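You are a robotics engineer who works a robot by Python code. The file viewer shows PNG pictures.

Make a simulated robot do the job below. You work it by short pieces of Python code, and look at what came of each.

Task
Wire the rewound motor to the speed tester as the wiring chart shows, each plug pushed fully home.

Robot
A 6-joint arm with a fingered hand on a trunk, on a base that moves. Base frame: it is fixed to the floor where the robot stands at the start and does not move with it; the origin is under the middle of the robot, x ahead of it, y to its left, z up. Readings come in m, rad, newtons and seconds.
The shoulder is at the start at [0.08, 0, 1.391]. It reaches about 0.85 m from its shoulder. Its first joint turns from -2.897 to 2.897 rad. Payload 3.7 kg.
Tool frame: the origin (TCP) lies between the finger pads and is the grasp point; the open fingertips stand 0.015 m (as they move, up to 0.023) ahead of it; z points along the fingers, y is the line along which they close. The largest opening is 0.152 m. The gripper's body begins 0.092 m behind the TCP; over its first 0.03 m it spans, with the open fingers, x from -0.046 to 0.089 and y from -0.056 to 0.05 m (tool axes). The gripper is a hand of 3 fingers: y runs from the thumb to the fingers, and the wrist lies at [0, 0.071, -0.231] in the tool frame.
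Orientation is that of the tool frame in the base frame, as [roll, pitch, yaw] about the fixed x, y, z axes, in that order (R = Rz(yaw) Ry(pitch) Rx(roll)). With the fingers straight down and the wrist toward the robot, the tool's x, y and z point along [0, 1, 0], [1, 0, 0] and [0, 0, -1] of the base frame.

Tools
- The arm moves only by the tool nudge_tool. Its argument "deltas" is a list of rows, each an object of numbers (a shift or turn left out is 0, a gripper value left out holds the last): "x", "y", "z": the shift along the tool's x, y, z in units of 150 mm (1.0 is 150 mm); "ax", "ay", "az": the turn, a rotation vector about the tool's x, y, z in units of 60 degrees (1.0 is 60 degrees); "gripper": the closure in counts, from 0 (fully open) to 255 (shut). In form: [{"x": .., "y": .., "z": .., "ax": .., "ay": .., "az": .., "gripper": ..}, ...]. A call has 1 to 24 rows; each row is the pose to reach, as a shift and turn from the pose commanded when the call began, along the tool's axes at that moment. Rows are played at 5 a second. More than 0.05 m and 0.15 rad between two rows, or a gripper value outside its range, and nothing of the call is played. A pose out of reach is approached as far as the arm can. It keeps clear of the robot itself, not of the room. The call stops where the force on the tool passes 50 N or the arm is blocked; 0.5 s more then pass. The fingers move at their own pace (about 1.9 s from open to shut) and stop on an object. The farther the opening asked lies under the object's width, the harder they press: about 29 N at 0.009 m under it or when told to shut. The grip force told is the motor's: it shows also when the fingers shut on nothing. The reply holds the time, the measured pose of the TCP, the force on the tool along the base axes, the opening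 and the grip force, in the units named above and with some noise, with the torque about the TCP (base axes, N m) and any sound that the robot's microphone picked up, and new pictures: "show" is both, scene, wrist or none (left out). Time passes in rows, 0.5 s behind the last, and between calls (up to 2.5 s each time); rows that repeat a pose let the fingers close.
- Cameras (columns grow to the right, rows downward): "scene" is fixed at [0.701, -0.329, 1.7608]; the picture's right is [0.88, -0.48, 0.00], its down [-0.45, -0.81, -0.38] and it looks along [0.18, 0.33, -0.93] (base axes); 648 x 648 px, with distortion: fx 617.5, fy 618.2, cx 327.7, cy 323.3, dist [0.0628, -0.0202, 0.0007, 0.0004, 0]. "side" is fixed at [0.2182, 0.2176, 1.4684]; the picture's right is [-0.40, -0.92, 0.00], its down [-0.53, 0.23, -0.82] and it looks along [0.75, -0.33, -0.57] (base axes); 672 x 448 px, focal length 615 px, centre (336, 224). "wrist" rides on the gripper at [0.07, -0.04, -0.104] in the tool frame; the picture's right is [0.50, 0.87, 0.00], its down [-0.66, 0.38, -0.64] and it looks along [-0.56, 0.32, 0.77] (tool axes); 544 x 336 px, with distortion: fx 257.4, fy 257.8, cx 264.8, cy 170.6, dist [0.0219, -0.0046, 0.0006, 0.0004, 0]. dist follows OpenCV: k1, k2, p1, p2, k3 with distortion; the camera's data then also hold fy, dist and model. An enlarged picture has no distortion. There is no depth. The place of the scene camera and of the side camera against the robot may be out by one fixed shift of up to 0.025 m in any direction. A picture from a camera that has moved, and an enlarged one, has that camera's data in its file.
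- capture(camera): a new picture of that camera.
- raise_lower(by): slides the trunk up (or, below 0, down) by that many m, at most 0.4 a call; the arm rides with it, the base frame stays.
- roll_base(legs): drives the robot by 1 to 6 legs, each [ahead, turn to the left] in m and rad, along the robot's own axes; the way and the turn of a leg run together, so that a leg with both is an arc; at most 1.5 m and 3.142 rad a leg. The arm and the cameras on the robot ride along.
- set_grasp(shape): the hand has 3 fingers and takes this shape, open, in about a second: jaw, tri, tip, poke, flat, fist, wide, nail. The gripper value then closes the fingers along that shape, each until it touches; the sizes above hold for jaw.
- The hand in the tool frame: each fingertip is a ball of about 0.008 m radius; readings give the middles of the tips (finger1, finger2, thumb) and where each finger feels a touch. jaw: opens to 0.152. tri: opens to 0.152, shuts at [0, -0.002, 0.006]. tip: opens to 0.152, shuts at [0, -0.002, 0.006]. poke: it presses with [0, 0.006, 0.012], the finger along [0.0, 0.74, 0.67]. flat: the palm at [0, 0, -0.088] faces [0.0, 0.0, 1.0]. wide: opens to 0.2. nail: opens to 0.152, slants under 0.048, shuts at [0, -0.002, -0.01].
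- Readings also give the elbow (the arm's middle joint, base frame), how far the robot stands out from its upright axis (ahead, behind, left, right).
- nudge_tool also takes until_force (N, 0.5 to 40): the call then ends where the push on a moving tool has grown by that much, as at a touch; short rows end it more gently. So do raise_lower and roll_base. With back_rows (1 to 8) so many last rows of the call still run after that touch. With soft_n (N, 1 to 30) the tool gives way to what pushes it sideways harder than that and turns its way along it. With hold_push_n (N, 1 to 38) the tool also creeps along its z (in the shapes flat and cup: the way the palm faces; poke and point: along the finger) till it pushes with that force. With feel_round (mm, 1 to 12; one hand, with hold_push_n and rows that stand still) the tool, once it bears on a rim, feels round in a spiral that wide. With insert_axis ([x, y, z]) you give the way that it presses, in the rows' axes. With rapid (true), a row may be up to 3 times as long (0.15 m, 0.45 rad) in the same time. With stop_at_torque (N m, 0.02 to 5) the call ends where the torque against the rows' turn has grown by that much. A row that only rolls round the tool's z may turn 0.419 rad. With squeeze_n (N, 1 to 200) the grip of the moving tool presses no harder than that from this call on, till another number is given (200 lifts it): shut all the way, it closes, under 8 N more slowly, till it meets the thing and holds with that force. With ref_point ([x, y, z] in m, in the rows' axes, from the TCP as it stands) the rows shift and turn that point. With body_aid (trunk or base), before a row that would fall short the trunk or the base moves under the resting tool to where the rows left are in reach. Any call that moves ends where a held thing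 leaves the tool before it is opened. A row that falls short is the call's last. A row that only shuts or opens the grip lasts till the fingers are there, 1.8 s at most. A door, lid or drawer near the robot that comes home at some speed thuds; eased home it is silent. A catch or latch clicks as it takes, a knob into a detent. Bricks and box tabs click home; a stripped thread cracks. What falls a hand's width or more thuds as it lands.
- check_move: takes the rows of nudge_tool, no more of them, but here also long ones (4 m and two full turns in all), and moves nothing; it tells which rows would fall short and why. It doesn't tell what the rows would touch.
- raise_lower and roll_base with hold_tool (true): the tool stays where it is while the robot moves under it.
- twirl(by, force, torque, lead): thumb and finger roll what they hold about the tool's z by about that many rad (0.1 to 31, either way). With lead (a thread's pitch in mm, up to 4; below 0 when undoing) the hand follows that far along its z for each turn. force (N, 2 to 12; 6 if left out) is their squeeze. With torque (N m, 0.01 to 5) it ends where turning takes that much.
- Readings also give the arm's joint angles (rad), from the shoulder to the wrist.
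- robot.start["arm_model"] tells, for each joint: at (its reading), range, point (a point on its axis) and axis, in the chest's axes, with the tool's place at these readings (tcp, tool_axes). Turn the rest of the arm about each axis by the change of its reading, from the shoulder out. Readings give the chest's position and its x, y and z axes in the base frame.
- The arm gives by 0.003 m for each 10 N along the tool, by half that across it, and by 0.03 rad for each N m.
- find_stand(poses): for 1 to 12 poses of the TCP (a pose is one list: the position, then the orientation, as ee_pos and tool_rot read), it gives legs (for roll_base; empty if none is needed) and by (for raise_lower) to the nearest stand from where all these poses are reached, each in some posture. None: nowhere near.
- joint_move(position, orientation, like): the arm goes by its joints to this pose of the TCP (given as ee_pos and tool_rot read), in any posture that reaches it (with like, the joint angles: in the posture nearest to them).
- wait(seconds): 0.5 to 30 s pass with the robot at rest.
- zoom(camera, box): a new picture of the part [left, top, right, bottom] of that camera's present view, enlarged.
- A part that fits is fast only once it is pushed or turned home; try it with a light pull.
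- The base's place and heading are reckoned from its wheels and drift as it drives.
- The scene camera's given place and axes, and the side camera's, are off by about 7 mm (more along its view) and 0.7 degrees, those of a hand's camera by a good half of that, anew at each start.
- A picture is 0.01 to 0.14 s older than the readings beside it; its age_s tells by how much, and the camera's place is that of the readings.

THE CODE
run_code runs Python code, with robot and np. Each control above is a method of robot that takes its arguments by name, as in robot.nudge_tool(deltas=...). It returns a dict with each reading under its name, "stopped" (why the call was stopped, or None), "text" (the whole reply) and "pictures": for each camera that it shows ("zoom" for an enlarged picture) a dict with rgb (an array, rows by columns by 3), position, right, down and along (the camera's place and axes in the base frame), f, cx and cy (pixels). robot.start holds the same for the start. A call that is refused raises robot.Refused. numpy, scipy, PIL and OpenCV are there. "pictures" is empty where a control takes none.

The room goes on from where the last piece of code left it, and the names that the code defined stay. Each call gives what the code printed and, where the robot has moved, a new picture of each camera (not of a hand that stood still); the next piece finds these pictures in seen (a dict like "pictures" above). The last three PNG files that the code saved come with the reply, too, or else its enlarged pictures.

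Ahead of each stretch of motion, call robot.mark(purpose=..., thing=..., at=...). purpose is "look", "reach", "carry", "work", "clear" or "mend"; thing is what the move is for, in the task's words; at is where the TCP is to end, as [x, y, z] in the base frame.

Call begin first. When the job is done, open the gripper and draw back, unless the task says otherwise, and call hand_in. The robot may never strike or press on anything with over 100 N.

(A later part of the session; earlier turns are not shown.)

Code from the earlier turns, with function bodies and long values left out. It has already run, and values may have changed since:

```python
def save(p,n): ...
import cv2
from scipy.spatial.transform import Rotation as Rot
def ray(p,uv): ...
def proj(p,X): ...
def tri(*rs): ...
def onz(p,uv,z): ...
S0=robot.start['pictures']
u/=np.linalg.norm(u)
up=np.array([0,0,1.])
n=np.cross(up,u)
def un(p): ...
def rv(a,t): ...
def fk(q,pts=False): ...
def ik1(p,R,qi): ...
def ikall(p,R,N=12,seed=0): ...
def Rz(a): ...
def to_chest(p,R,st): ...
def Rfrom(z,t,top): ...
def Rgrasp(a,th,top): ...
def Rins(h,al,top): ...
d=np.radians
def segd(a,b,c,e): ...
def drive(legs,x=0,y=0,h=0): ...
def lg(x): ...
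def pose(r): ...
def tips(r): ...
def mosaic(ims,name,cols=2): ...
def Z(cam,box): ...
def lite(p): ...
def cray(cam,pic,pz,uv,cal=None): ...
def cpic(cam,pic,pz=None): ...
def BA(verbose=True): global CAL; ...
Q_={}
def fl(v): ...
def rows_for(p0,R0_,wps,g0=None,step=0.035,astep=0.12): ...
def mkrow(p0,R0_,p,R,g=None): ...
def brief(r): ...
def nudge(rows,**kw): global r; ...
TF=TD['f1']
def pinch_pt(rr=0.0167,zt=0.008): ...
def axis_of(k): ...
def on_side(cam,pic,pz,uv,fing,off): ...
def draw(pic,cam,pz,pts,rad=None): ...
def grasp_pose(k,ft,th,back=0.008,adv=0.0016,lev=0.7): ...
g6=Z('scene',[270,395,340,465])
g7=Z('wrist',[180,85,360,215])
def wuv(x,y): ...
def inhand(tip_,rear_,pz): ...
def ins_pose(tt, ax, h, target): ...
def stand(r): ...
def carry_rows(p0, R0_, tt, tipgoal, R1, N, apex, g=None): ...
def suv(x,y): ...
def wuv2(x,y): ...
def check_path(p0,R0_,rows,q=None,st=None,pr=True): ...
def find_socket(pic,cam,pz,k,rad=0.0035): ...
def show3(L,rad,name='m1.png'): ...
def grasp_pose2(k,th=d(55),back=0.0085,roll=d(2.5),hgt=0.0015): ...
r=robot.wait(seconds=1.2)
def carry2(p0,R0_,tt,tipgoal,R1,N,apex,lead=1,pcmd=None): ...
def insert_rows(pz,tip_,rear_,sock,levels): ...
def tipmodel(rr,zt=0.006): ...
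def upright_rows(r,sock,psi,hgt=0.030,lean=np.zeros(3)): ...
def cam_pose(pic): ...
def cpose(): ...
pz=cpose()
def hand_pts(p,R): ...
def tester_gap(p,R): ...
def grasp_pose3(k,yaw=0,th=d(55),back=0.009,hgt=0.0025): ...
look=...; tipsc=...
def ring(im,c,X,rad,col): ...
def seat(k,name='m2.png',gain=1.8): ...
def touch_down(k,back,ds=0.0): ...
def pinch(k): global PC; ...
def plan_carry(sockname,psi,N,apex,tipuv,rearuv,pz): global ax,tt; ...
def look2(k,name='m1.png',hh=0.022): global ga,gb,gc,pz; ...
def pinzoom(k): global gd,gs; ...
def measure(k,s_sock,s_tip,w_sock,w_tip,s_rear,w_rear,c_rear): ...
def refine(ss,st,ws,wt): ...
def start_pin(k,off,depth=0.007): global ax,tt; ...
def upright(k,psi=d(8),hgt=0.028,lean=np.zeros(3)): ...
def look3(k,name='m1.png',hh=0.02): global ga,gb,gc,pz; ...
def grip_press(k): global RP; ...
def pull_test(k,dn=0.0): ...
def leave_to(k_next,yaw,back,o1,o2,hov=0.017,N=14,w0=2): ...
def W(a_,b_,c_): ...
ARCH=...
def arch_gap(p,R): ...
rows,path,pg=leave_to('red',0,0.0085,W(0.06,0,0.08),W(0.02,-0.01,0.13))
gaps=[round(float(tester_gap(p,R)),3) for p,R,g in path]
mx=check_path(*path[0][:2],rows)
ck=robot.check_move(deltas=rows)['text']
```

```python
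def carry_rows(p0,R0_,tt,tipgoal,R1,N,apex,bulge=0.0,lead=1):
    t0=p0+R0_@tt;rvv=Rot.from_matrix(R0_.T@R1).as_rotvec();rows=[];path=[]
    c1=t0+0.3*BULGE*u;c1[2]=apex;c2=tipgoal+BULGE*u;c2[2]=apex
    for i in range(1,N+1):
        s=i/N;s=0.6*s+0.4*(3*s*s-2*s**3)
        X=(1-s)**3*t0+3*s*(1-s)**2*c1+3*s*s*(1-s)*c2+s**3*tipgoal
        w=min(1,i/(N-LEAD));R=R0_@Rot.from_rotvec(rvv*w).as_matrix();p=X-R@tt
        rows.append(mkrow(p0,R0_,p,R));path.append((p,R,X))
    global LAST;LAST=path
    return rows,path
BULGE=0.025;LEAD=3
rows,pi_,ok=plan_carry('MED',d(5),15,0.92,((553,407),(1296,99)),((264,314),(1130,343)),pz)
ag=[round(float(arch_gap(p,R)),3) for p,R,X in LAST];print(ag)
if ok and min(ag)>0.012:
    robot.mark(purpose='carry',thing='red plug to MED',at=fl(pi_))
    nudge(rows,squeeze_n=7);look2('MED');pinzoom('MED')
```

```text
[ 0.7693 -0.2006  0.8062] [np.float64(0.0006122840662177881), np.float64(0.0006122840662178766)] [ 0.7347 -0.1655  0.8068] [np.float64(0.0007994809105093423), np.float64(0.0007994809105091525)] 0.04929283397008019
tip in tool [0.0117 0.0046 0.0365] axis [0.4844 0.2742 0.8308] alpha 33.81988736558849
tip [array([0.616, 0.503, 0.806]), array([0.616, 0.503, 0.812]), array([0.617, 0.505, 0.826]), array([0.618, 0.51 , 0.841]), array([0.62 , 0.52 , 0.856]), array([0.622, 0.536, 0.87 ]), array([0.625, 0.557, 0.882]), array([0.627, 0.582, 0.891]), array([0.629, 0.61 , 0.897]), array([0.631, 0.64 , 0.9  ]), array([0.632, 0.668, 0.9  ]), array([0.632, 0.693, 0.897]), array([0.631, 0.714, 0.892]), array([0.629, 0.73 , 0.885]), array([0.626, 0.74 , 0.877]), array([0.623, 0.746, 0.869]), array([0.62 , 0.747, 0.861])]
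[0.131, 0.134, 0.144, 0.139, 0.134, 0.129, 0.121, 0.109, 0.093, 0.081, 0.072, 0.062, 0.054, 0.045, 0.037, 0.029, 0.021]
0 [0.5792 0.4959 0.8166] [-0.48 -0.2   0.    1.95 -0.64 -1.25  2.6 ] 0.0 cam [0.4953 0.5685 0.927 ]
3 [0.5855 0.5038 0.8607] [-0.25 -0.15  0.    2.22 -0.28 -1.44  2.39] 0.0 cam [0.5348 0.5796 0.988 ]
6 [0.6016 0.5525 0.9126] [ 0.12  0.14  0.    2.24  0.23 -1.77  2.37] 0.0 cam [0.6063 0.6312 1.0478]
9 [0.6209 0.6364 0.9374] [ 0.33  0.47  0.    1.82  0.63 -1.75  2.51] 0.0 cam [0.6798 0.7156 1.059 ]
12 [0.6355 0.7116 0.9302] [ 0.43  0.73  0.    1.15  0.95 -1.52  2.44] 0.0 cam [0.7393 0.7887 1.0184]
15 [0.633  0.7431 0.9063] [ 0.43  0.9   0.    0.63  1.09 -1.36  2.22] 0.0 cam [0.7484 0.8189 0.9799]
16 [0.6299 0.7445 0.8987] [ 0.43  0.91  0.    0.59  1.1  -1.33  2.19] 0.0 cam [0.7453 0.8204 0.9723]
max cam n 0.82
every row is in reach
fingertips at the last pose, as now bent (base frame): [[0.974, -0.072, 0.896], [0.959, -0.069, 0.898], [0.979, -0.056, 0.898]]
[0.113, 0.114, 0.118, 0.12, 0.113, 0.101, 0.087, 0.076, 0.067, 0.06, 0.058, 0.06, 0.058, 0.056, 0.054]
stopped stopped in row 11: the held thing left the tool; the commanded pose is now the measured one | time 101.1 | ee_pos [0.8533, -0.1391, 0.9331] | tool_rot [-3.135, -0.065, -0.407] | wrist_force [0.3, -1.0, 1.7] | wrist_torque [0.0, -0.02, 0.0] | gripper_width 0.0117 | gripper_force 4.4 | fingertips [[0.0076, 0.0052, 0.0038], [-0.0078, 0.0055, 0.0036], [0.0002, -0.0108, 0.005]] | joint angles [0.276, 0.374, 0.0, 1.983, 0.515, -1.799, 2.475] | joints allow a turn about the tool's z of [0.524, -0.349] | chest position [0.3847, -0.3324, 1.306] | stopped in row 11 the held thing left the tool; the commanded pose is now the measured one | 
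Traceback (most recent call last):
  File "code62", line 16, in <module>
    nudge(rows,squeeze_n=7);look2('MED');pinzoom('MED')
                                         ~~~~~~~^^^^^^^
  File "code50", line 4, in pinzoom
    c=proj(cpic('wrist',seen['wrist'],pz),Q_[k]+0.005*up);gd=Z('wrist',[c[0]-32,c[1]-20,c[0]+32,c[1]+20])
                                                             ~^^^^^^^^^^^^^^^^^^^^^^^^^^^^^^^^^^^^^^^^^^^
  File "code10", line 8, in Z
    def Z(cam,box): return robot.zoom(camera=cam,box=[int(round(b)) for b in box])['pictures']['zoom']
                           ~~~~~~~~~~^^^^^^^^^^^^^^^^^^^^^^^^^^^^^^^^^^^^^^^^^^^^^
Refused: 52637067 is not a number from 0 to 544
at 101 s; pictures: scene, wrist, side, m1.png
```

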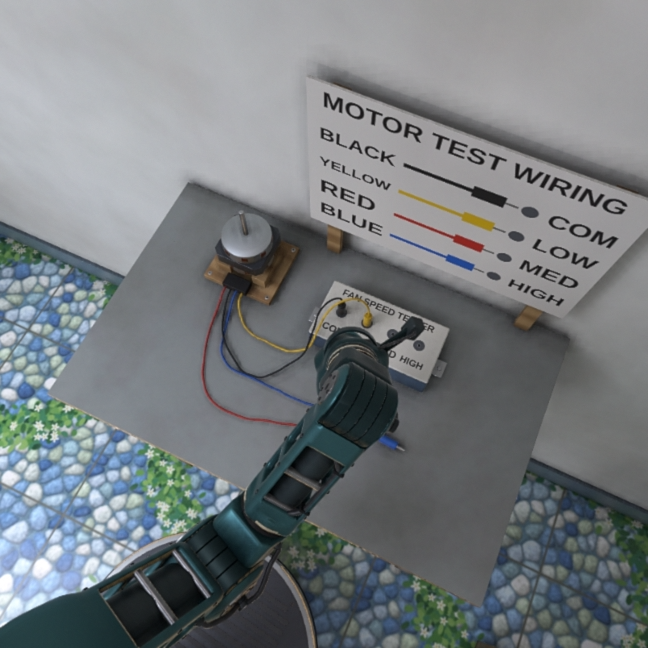

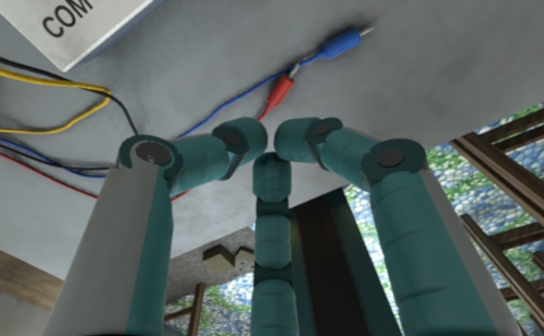

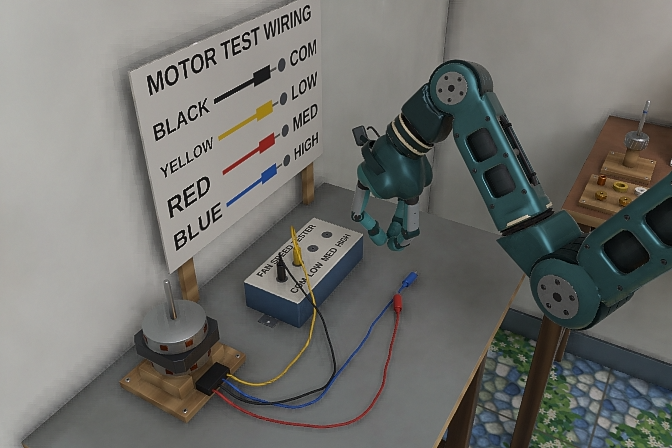

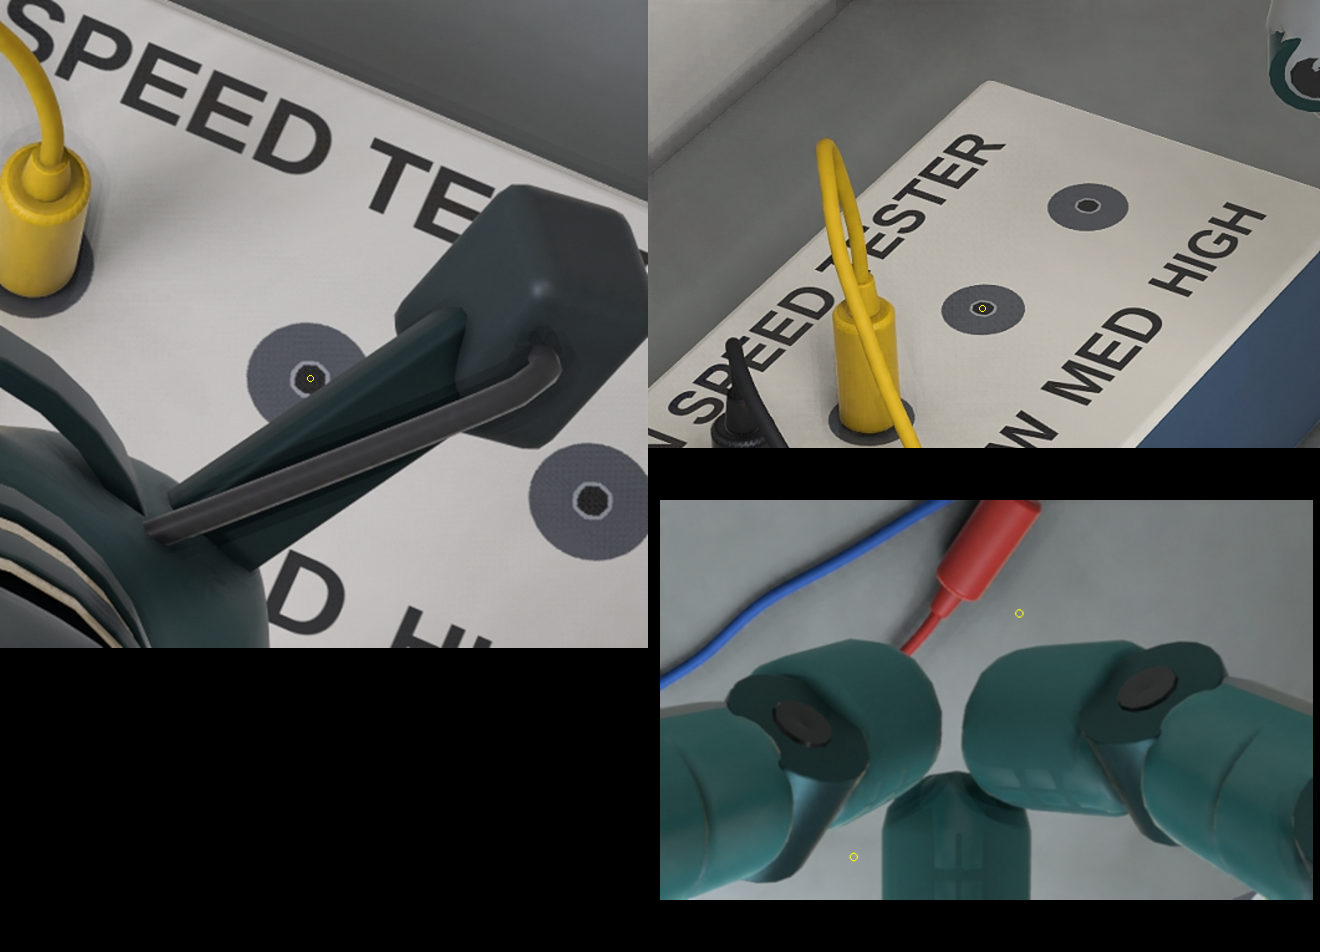

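```python
pz=cpose()
gs=Z('side',[365,265,440,315+10]);gd=Z('wrist',[230,15,390,125])
mosaic([gs['rgb']],'m1.png',1);mosaic([cv2.resize(gd['rgb'],None,fx=2,fy=2)],'m2.png',1)
print([proj(cpic('side',gs),Q_[k]) for k in('blu','blutip','blurear')],[2*proj(cpic('wrist',gd,pz),Q_[k]) for k in('blu','blutip','blurear')])
```

```text
[array([395.8855, 107.967 ]), array([442.2602,  42.4924]), array([355.4502, 165.9924])] [array([749.0805, 174.1415]), array([939.4973,  48.8364]), array([601.5878, 266.9543])]
at 101 s; pictures: m1.png, m2.png
```

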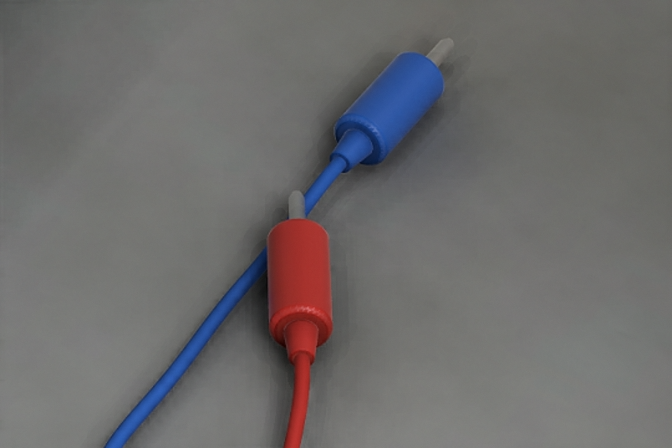

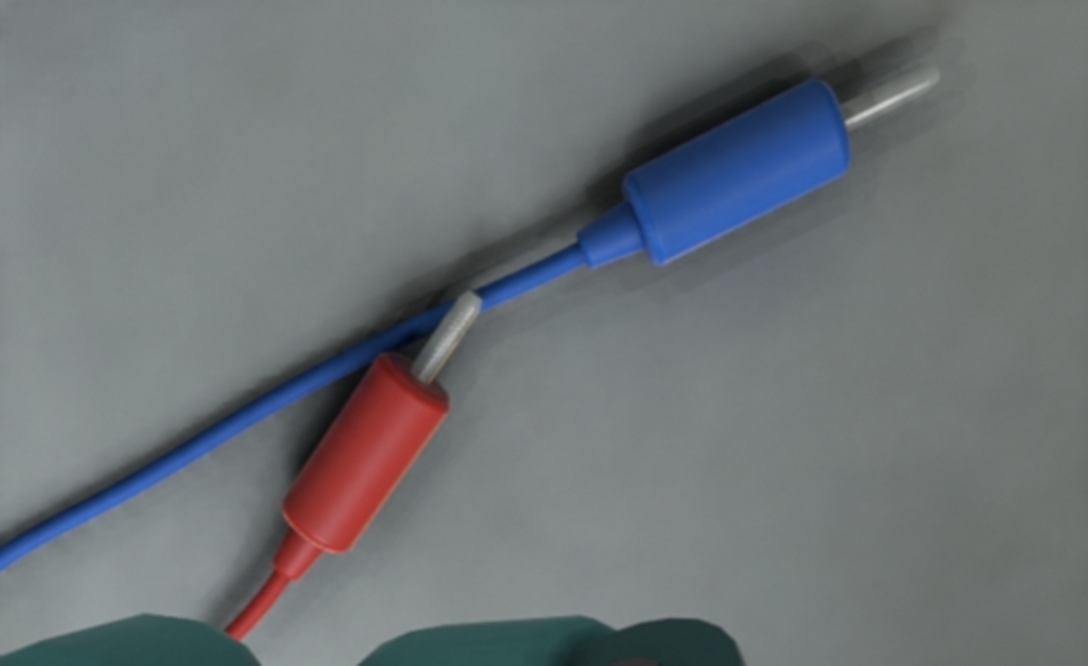

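```python
def tw(s,w): 
    X,e=tri(cray('side',gs,pz,s),cray('wrist',gd,pz,(w[0]/2,w[1]/2)));return X,e
N_={'rd2':((300,283),(366,452)),'rd2tip':((296,193),(473,294)),'rd2rear':((301,357),(286,573)),'bl2':((390,108),(737,172)),'bl2tip':((450,41),(938,73)),'bl2rear':((341,162),(583,251))}
for k,(s,w) in N_.items():
    Q_[k],e=tw(s,w);print(k,un(Q_[k]),e)
print(np.linalg.norm(Q_['rd2tip']-Q_['rd2rear']),un(axis_of('rd2')),un(axis_of('bl2')))
a=axis_of('rd2');s_=np.cross(a,up)
cw=cpic('wrist',gd,pz);csd=cpic('side',gs)
for uv in[(420,325),(370,349),(300,385),(220,432),(100,502),(0,557)]:
    X=onz(cw,(uv[0]/2,uv[1]/2),0.8025);v=X-Q_['rd2'];print('cable',round(v@a,4),round(v@s_,4),proj(csd,X))
```

```text
rd2 [0.6198 0.5918 0.8074] [np.float64(0.00028524734197241233), np.float64(0.00028524734197223767)]
rd2tip [0.6434 0.6046 0.8085] [np.float64(0.00032514600986449237), np.float64(0.00032514600986451356)]
rd2rear [0.6    0.5814 0.8076] [np.float64(1.5942064825074724e-06), np.float64(1.5942064825659613e-06)]
bl2 [0.6814 0.6006 0.8064] [np.float64(0.00019150448233383447), np.float64(0.0001915044823338715)]
bl2tip [0.7084 0.5989 0.807 ] [np.float64(0.00018682314465682647), np.float64(0.00018682314465663384)]
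bl2rear [0.6592 0.6017 0.8068] [np.float64(0.00031322667434515843), np.float64(0.0003132266743451256)]
0.04924161743818326 [0.8816 0.4721 0.    ] [ 0.9985 -0.0555  0.    ]
cable 0.0184 -0.0029 [280.8123 241.0668]
cable 0.0117 -0.0072 [261.2231 261.5746]
cable 0.0019 -0.0131 [233.8261 292.2471]
cable -0.0104 -0.0196 [203.3715 331.5118]
cable -0.0295 -0.0297 [154.2508 394.3467]
cable -0.0458 -0.0388 [108.7818 449.1036]
at 101 s; pictures: none, as the robot has not moved
```

```python
p0,Rr=cpose()
pg,Rg,a=grasp_pose3('rd2',0,back=0.004,hgt=0.0072);s_=np.cross(a,up)
pe=pg+0.014*up
rvv=Rot.from_matrix(Rr.T@Rg).as_rotvec();N=10;path=[]
b0=p0;b1=p0+W(0,-0.01,-0.02);b2=pe+0.04*up;b3=pe
for i in range(1,N+1):
    s=i/N;s=s*(1.25-0.25*s*s);X=(1-s)**3*b0+3*s*(1-s)**2*b1+3*s*s*(1-s)*b2+s**3*b3
    path.append((X,Rr@Rot.from_rotvec(rvv*min(1,i/(N-1))).as_matrix()))
rows=[mkrow(p0,Rr,p,R,219) for p,R in path]
print([round(float(arch_gap(p,R)),3) for p,R in path],[round(float(tester_gap(p,R)),3) for p,R in path])
mx=check_path(p0,Rr,rows);ck=robot.check_move(deltas=rows)['text'];print(ck)
if 'every row is in reach' in ck:
    robot.mark(purpose='mend',thing='red plug',at=fl(pg))
    nudge(rows);look('rd2')
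```

```text
[0.084, 0.082, 0.078, 0.077, 0.074, 0.07, 0.066, 0.06, 0.056, 0.055] [0.089, 0.086, 0.082, 0.078, 0.075, 0.072, 0.07, 0.071, 0.074, 0.074]
0 [0.6129 0.6031 0.9233] [ 0.23  0.33  0.    2.02  0.44 -1.77  2.39] 0.0 cam [0.6376 0.6822 1.0561]
3 [0.6147 0.5949 0.8944] [ 0.09  0.16  0.    2.09  0.21 -1.61  2.13] 0.0 cam [0.588  0.6653 1.0317]
6 [0.6163 0.5909 0.8637] [-0.04 -0.01  0.    2.05 -0.01 -1.32  1.94] 0.0 cam [0.5411 0.6455 0.9897]
9 [0.6168 0.5901 0.8395] [-0.12 -0.1   0.    1.95 -0.16 -1.07  1.87] 0.0 cam [0.5134 0.6311 0.9497]
max cam n 0.682
every row is in reach
fingertips at the last pose, as now bent (base frame): [[0.85, -0.156, 0.845], [0.839, -0.16, 0.833], [0.847, -0.144, 0.832]]
stopped None | time 103.5 | ee_pos [0.8421, -0.1504, 0.8395] | tool_rot [2.524, -0.79, 0.335] | wrist_force [0.5, -0.3, -0.4] | wrist_torque [-0.01, 0.0, -0.01] | gripper_width 0.0232 | gripper_force 0.1 | fingertips [[0.0164, 0.0082, 0.0069], [-0.0169, 0.0101, 0.0057], [0.0002, -0.0196, 0.0063]] | joint angles [-0.126, -0.103, 0.0, 1.951, -0.171, -1.073, 1.88] | joints allow a turn about the tool's z of [0.698, -1.396] | chest position [0.3892, -0.3331, 1.3051] | 
tip 0.0148 -0.0006 0.0419
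tip -0.0023 0.0176 0.0198
tip -0.0016 -0.0166 0.0193
at 104 s; pictures: scene, wrist, side, m1.png
```

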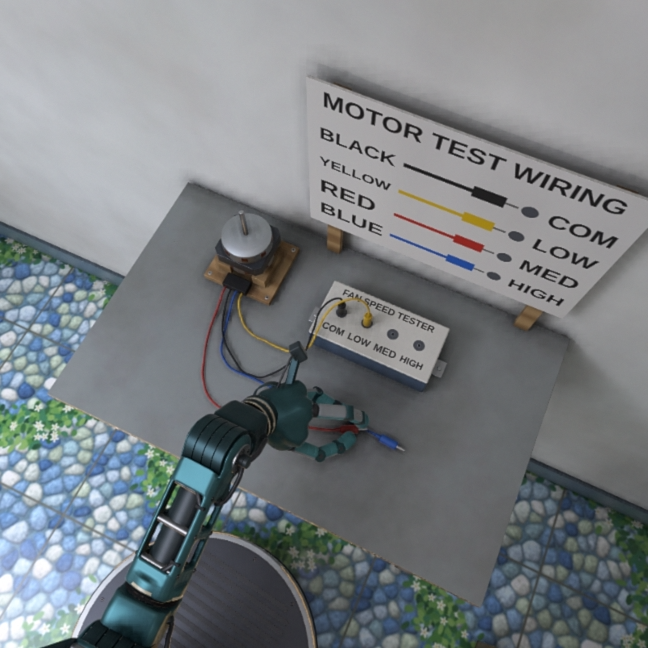

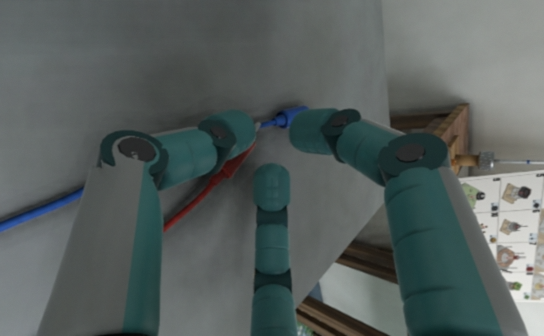

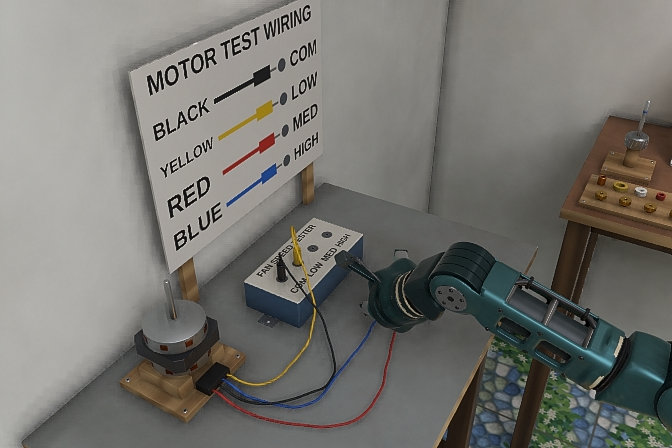

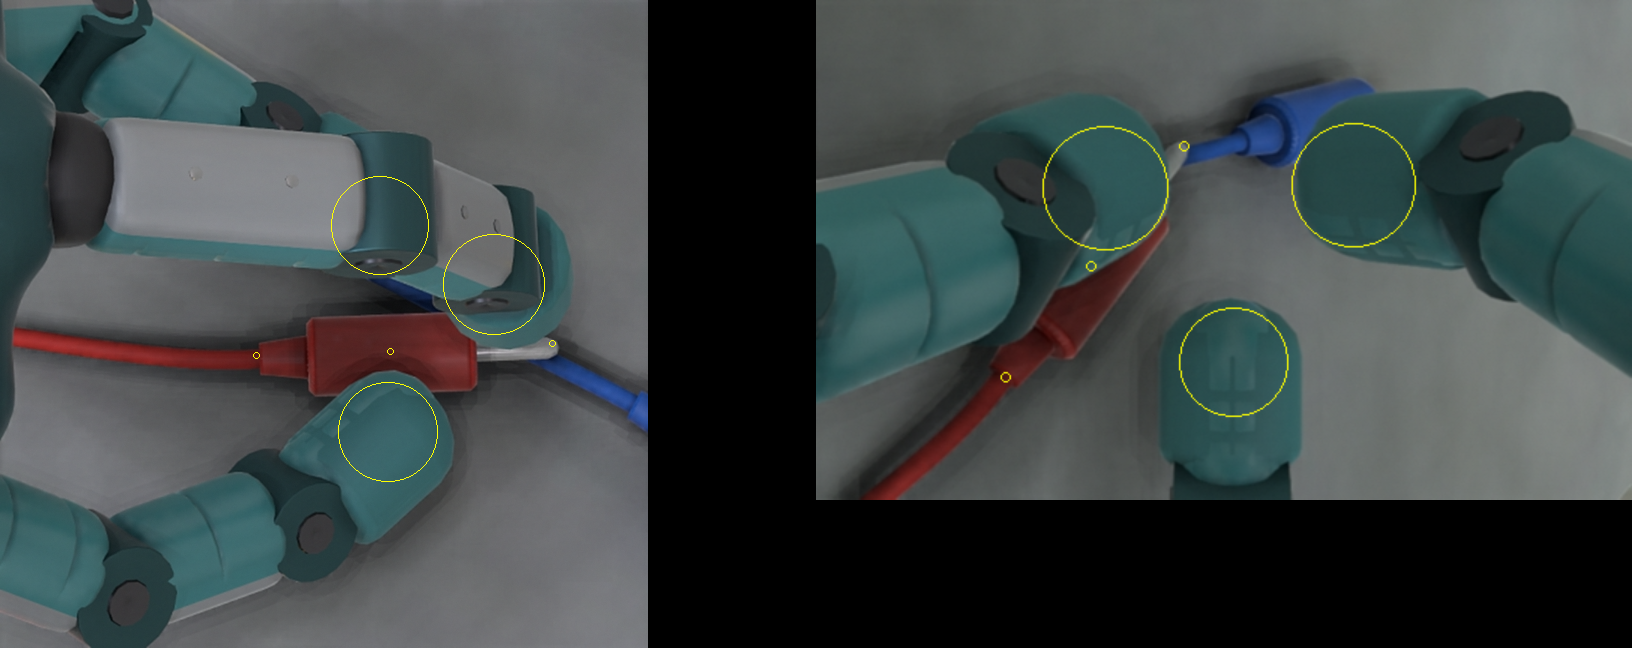

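```python
p0,Rr=cpose();T_=tipsc(r,(p0,Rr));mid=(T_[1]+T_[2])/2
b=p0+(Q_['rd2']-0.004*a-mid)
wps=[b+0.013*up,b+0.0075*up,b+0.0062*up+0.003*s_,b+0.0062*up+0.008*s_,b+0.0055*up+0.013*s_,b+0.0045*up+0.017*s_,b+0.0045*up+0.020*s_]
nudge([mkrow(p0,Rr,p,Rr) for p in wps],until_force=5);look('rd2')
```

```text
stopped None | time 105.5 | ee_pos [0.832, -0.1676, 0.8233] | tool_rot [2.525, -0.788, 0.333] | wrist_force [-0.3, -0.8, 0.0] | wrist_torque [0.0, 0.0, 0.01] | gripper_width 0.0214 | gripper_force 0.0 | fingertips [[0.0164, 0.0082, 0.0069], [-0.0169, 0.0101, 0.0057], [0.0004, -0.0194, 0.0073]] | joint angles [-0.096, -0.161, 0.0, 1.948, -0.15, -1.011, 1.861] | joints allow a turn about the tool's z of [0.698, -1.571] | chest position [0.3889, -0.3333, 1.3051] | 
tip 0.0124 0.0195 0.0274
tip -0.0048 0.0377 0.0053
tip -0.0031 0.0035 0.0045
at 106 s; pictures: scene, wrist, side, m1.png
```

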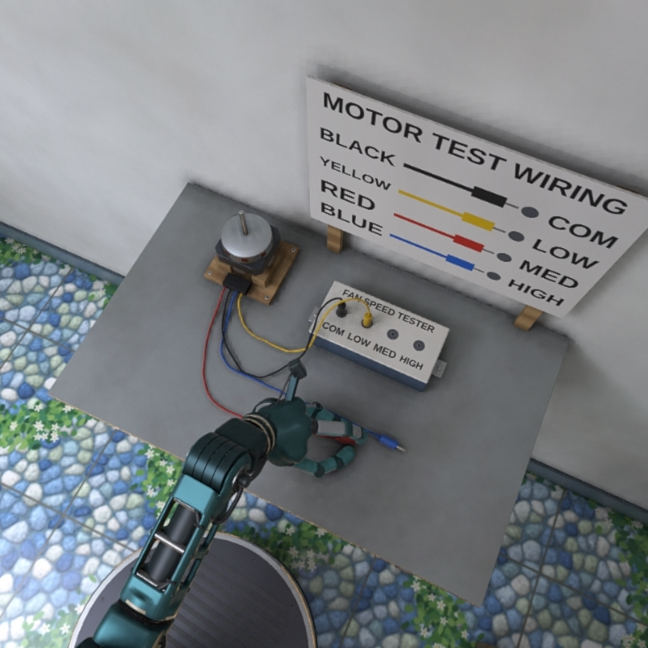

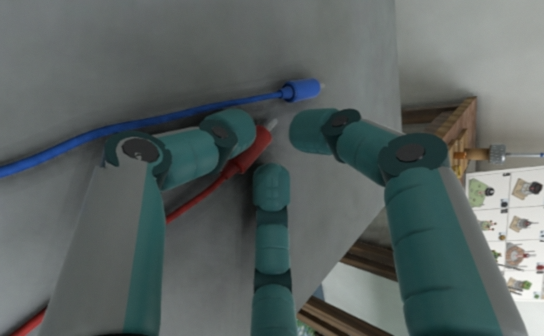

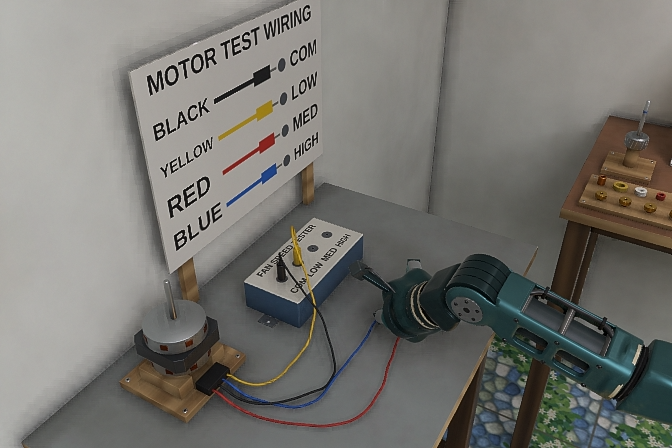

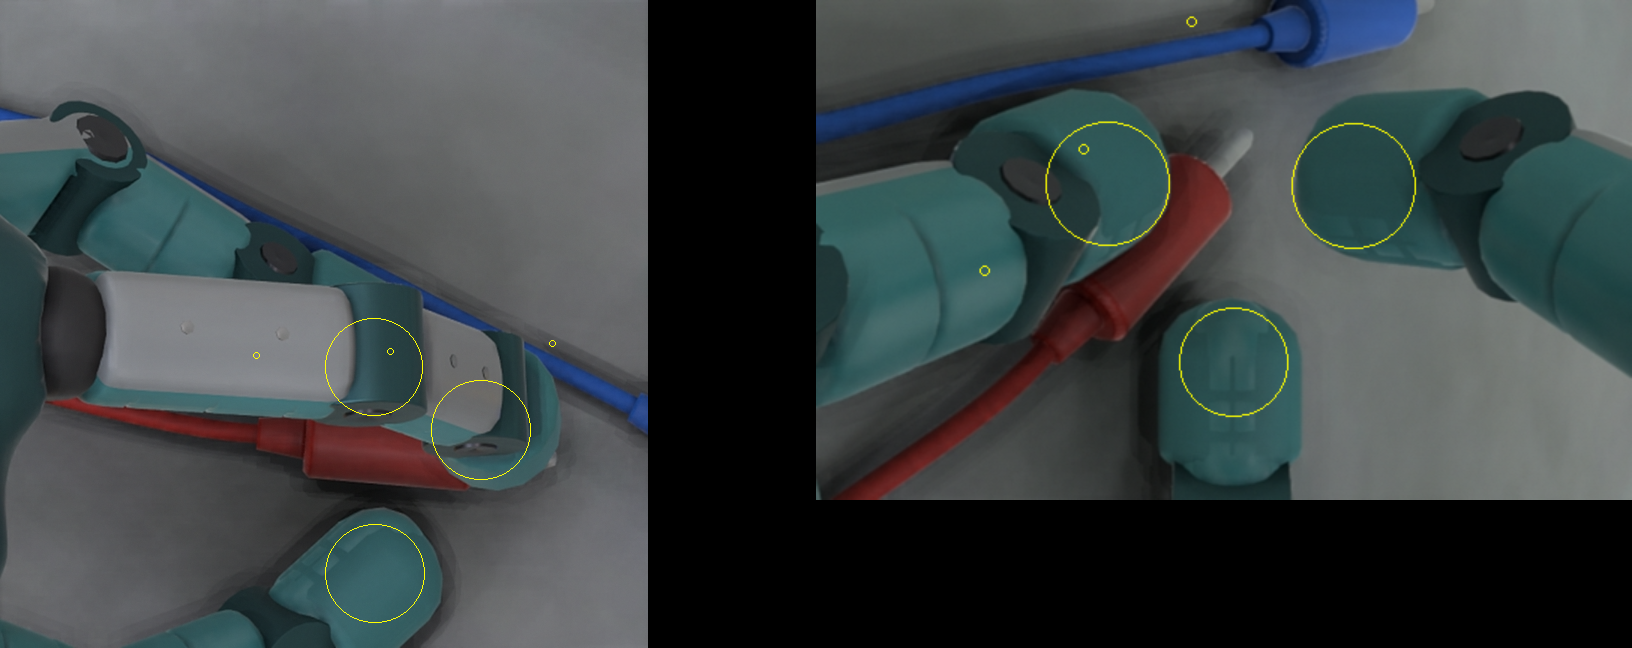

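```python
t_,e1=tri(cray('scene',g6,pz,(557,459)),cray('wrist',g7,pz,wuv(1249,134)))
r_,e2=tri(cray('scene',g6,pz,(257,433)),cray('wrist',g7,pz,wuv(1047,349)))
print(un(t_),e1,un(r_),e2,np.linalg.norm(t_-r_))
Q_['rd3tip']=t_;Q_['rd3rear']=r_;Q_['rd3']=r_+(t_-r_)*0.022/0.0497;Q_['rd3'][2]=0.8066
print(un(axis_of('rd3')))
p0,Rr=pz
pg,Rg,a=grasp_pose3('rd3',d(2),back=0.0045);print(un(pg-p0))
rows=rows_for(p0,Rr,[(pg+0.003*up,Rg,None,2),(pg-0.007*up,Rg,None,5)])
robot.mark(purpose='reach',thing='red plug',at=fl(pg))
nudge(rows,until_force=7);look('rd3')
```

```text
[0.6519 0.5871 0.8077] [np.float64(0.0005478771901925808), np.float64(0.000547877190192341)] [0.6055 0.5693 0.8083] [np.float64(0.00036370155352845156), np.float64(0.00036370155352822376)] 0.04968318580884266
[0.9341 0.357  0.    ]
[-0.0037  0.0038 -0.0037]
stopped stopped in row 7: the force on the tool changed by as much as was asked; the commanded pose now lies on the row's line, as far along as the tool got | time 107.5 | ee_pos [0.8324, -0.1632, 0.8205] | tool_rot [2.516, -0.794, 0.258] | wrist_force [-0.8, -1.1, 2.1] | wrist_torque [0.01, -0.04, 0.02] | gripper_width 0.0224 | gripper_force 0.1 | fingertips [[0.0164, 0.0082, 0.0069], [-0.0164, 0.0086, 0.0057], [0.0, -0.0182, 0.0064]] | touch [None, [-0.0237, 0.0075, 0.0107], [-0.0053, -0.0199, 0.0141]] | joint angles [-0.155, -0.12, 0.0, 1.89, -0.274, -1.019, 2.021] | joints allow a turn about the tool's z of [0.524, -1.571] | chest position [0.3887, -0.3333, 1.305] | stopped in row 7 the force on the tool changed by as much as was asked; the commanded pose now lies on the row's line, as far along as the tool got | 
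tip 0.0131 -0.002 0.0238
tip -0.0033 0.0154 0.0013
tip -0.0034 -0.016 0.0015
touch -0.0029 0.0181 -0.0072
touch -0.0002 -0.0149 -0.0074
at 108 s; pictures: scene, wrist, side, m1.png
```

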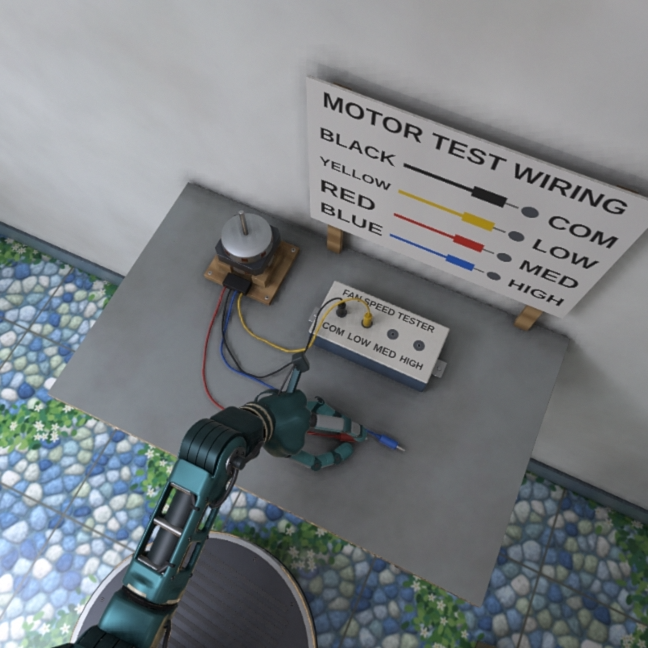

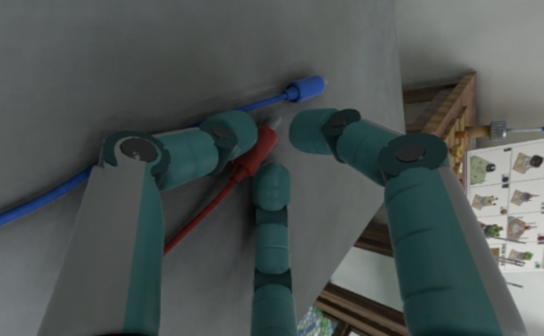

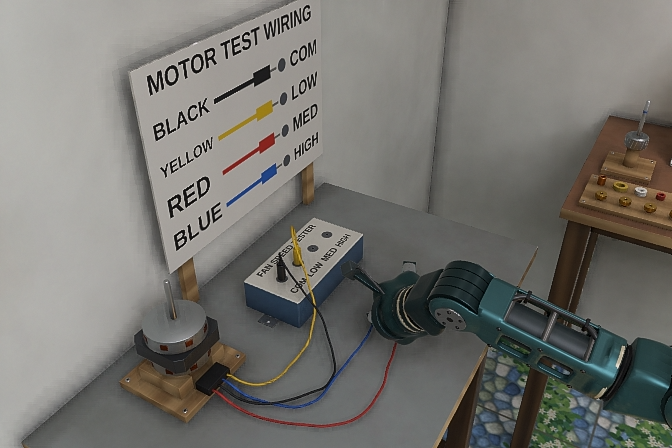

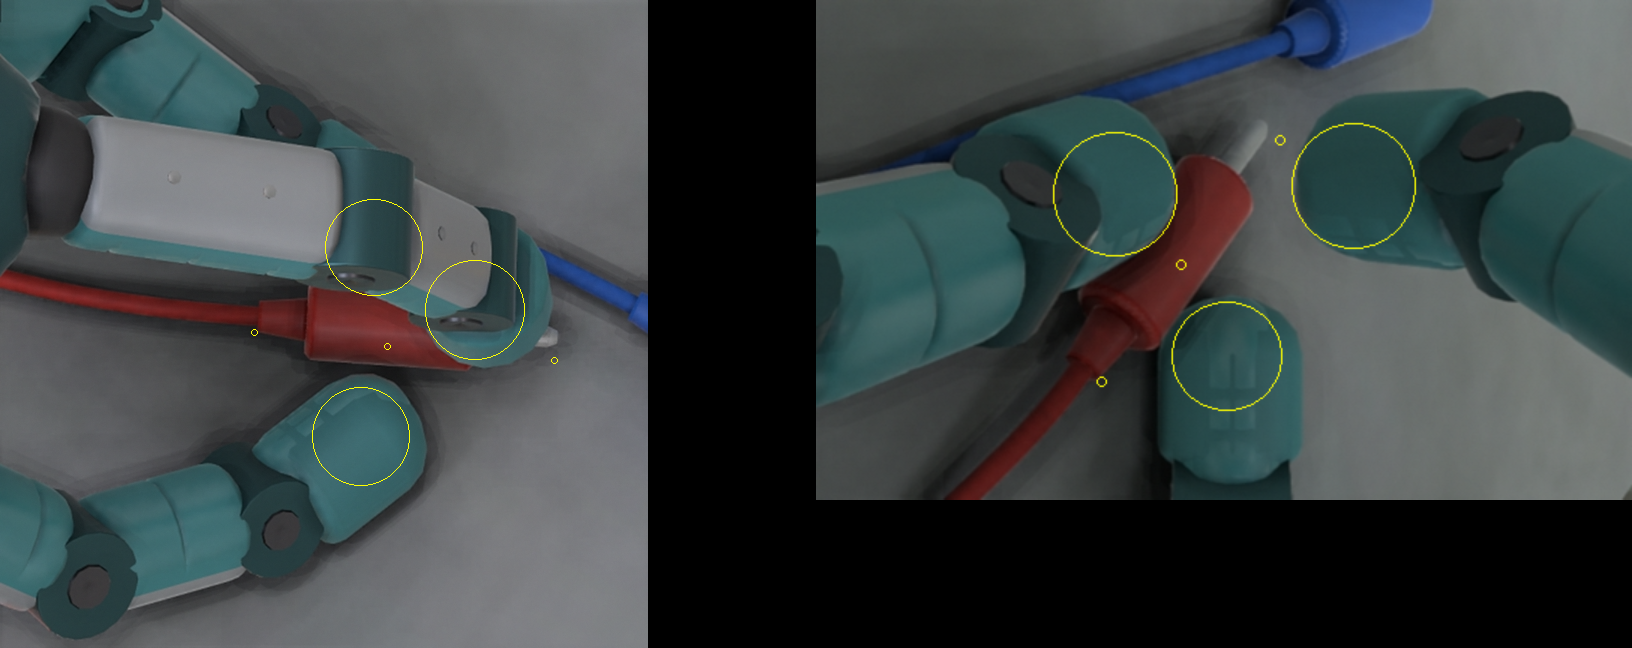

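```python
pinch('rd3')
p0,Rr=PC
nudge([mkrow(p0,Rr,p0+dz*up,Rr) for dz in(0,0,0.001,0.002)],squeeze_n=7);PC=(p0+0.002*up,Rr);look('rd3')
```

```text
stopped None | time 108.7 | ee_pos [0.8339, -0.1627, 0.8174] | tool_rot [2.516, -0.799, 0.26] | wrist_force [-1.2, 0.8, 4.7] | wrist_torque [0.04, -0.04, 0.05] | gripper_width 0.0179 | gripper_force 8.8 | fingertips [[0.0037, 0.0018, 0.0003], [-0.0123, 0.0075, 0.004], [0.0001, -0.014, 0.0044]] | touch [None, [-0.0104, 0.0022, 0.0047], [-0.0037, -0.0115, 0.0072]] | joint angles [-0.154, -0.124, 0.0, 1.878, -0.278, -0.997, 2.025] | joints allow a turn about the tool's z of [0.524, -1.571] | chest position [0.3886, -0.3316, 1.3056] | 
tip 0.0003 -0.0011 0.014
tip -0.0023 0.0119 0.0028
tip -0.003 -0.0129 0.0026
touch -0.0026 0.0064 0.0016
touch -0.0017 -0.0089 -0.0007
stopped None | time 109.8 | ee_pos [0.8332, -0.1627, 0.8176] | tool_rot [2.515, -0.798, 0.26] | wrist_force [0.6, 0.7, 3.3] | wrist_torque [0.03, 0.0, 0.01] | gripper_width 0.016 | gripper_force 6.9 | fingertips [[0.0058, 0.0024, 0.003], [-0.0118, 0.007, 0.0052], [-0.0001, -0.0141, 0.0048]] | touch [None, [-0.0094, 0.0006, 0.0067], [-0.0043, -0.0103, 0.0065]] | joint angles [-0.155, -0.124, 0.0, 1.883, -0.276, -1.005, 2.025] | joints allow a turn about the tool's z of [0.524, -1.571] | chest position [0.389, -0.3315, 1.3055] | 
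tip 0.0029 -0.0002 0.0139
tip -0.0021 0.0128 0.002
tip -0.0036 -0.0113 0.0019
touch -0.0017 0.006 0.0002
touch -0.003 -0.006 -0.0005
at 110 s; pictures: scene, wrist, side, m1.png
```

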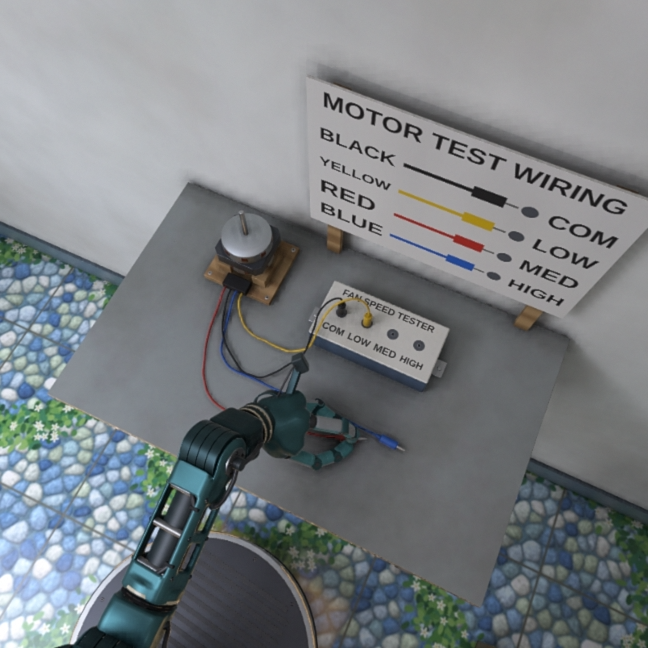

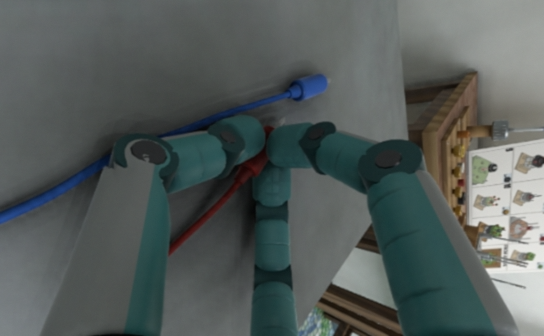

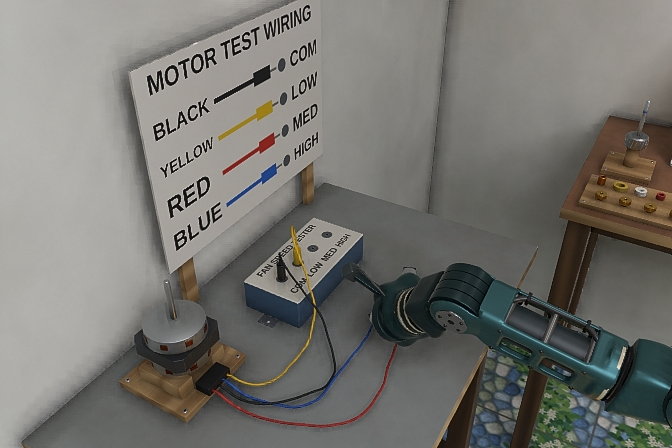

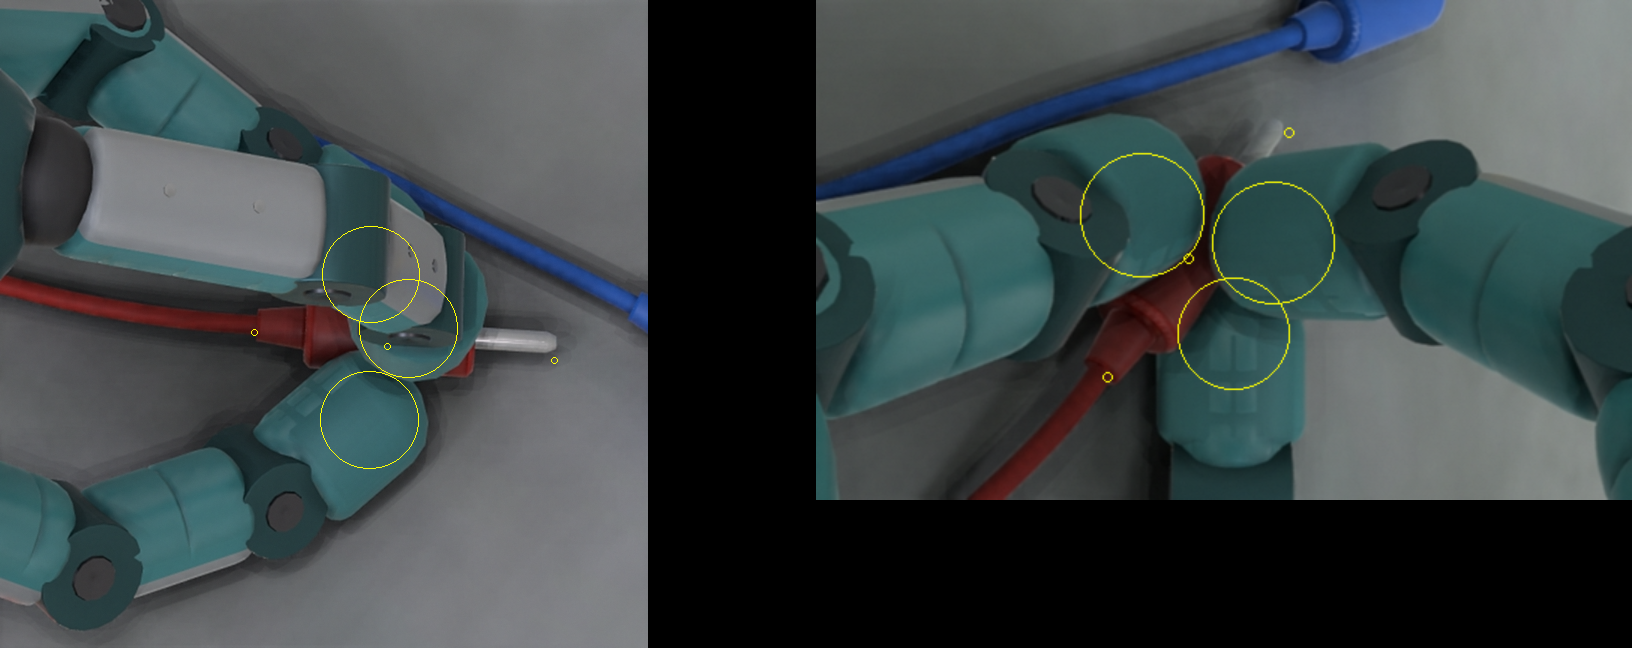

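```python
def pinzoom(k):
    global gs,gd
    c=proj(cpic('side',S0['side']),Q_[k]+0.008*up);gs=Z('side',[c[0]-18,c[1]-12,c[0]+18,c[1]+12])
    c=proj(cpic('wrist',robot.capture(camera='wrist')['pictures']['wrist'],pz),Q_[k]+0.005*up)
    c=np.clip(c,[40,25],[500,310]);gd=Z('wrist',[c[0]-32,c[1]-20,c[0]+32,c[1]+20])
    mosaic([gs['rgb'],gd['rgb']],'m2.png')
BULGE=0.012;LEAD=1
rows,pi_,ok=plan_carry('MED',d(8),15,0.905,((557,342),(1279,123)),((257,326),(1100,368)),pz)
ag=[round(float(arch_gap(p,R)),3) for p,R,X in LAST];print(ag)
if ok and min(ag)>0.012:
    robot.mark(purpose='carry',thing='red plug to MED',at=fl(pi_))
    nudge(rows[1:] if False else rows);look2('MED');pinzoom('MED')
```

```text
[ 0.8599 -0.1781  0.8075] [np.float64(0.0004967308438099205), np.float64(0.0004967308438099933)] [ 0.8178 -0.1525  0.8076] [np.float64(3.2921050974451276e-06), np.float64(3.2921050974233843e-06)] 0.04928067620690034
tip in tool [0.0094 0.0028 0.0307] axis [0.4832 0.2945 0.8245] alpha 34.46118646151765
tip [array([0.651, 0.59 , 0.807]), array([0.651, 0.59 , 0.813]), array([0.651, 0.591, 0.825]), array([0.651, 0.594, 0.838]), array([0.651, 0.601, 0.851]), array([0.65 , 0.611, 0.863]), array([0.648, 0.624, 0.873]), array([0.646, 0.641, 0.881]), array([0.643, 0.659, 0.886]), array([0.64 , 0.678, 0.889]), array([0.636, 0.696, 0.89 ]), array([0.633, 0.712, 0.888]), array([0.63 , 0.726, 0.884]), array([0.627, 0.736, 0.879]), array([0.624, 0.743, 0.873]), array([0.622, 0.746, 0.867]), array([0.62 , 0.747, 0.861])]
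[0.083, 0.083, 0.079, 0.074, 0.072, 0.069, 0.064, 0.057, 0.053, 0.053, 0.052, 0.048, 0.043, 0.036, 0.028, 0.02, 0.014]
0 [0.6235 0.5753 0.8171] [-0.15 -0.13  0.    1.89 -0.27 -1.    2.02] 0.0 cam [0.5234 0.6245 0.9269]
3 [0.626  0.5816 0.854 ] [-0.02 -0.04  0.    2.05 -0.02 -1.29  1.98] 0.0 cam [0.5558 0.6393 0.9816]
6 [0.6285 0.6149 0.8968] [ 0.16  0.21  0.    2.04  0.29 -1.59  2.12] 0.0 cam [0.6097 0.6823 1.0369]
9 [0.6286 0.6709 0.9187] [ 0.27  0.46  0.    1.75  0.56 -1.62  2.32] 0.0 cam [0.6629 0.7433 1.0532]
12 [0.6284 0.7208 0.9159] [ 0.36  0.65  0.    1.31  0.8  -1.48  2.39] 0.0 cam [0.7112 0.7931 1.0274]
15 [0.6308 0.742  0.8978] [ 0.44  0.81  0.    0.79  1.09 -1.33  2.29] 0.0 cam [0.7516 0.8088 0.9717]
16 [0.6292 0.743  0.8921] [ 0.44  0.81  0.    0.76  1.09 -1.31  2.27] 0.0 cam [0.7499 0.8097 0.9661]
max cam n 0.81
every row is in reach
fingertips at the last pose, as now bent (base frame): [[0.973, -0.073, 0.888], [0.956, -0.068, 0.893], [0.978, -0.057, 0.893]]
[0.067, 0.072, 0.077, 0.077, 0.07, 0.063, 0.054, 0.049, 0.045, 0.045, 0.047, 0.051, 0.054, 0.055, 0.054]
stopped None | time 113.6 | ee_pos [0.9709, -0.07, 0.8935] | tool_rot [-2.795, 0.505, -0.467] | wrist_force [-0.5, -0.5, 0.4] | wrist_torque [0.0, -0.02, 0.01] | gripper_width 0.0151 | gripper_force 2.6 | fingertips [[0.0106, 0.0055, 0.0041], [-0.0118, 0.007, 0.0052], [0.0001, -0.0142, 0.0055]] | touch [None, [-0.0117, 0.0009, 0.0068], [-0.0039, -0.0088, 0.0058]] | joint angles [0.436, 0.819, 0.0, 0.747, 1.098, -1.312, 2.265] | joints allow a turn about the tool's z of [0.524, -0.175] | chest position [0.3891, -0.3313, 1.3055] |
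at 114 s; pictures: scene, wrist, side, m1.png, m2.png
```

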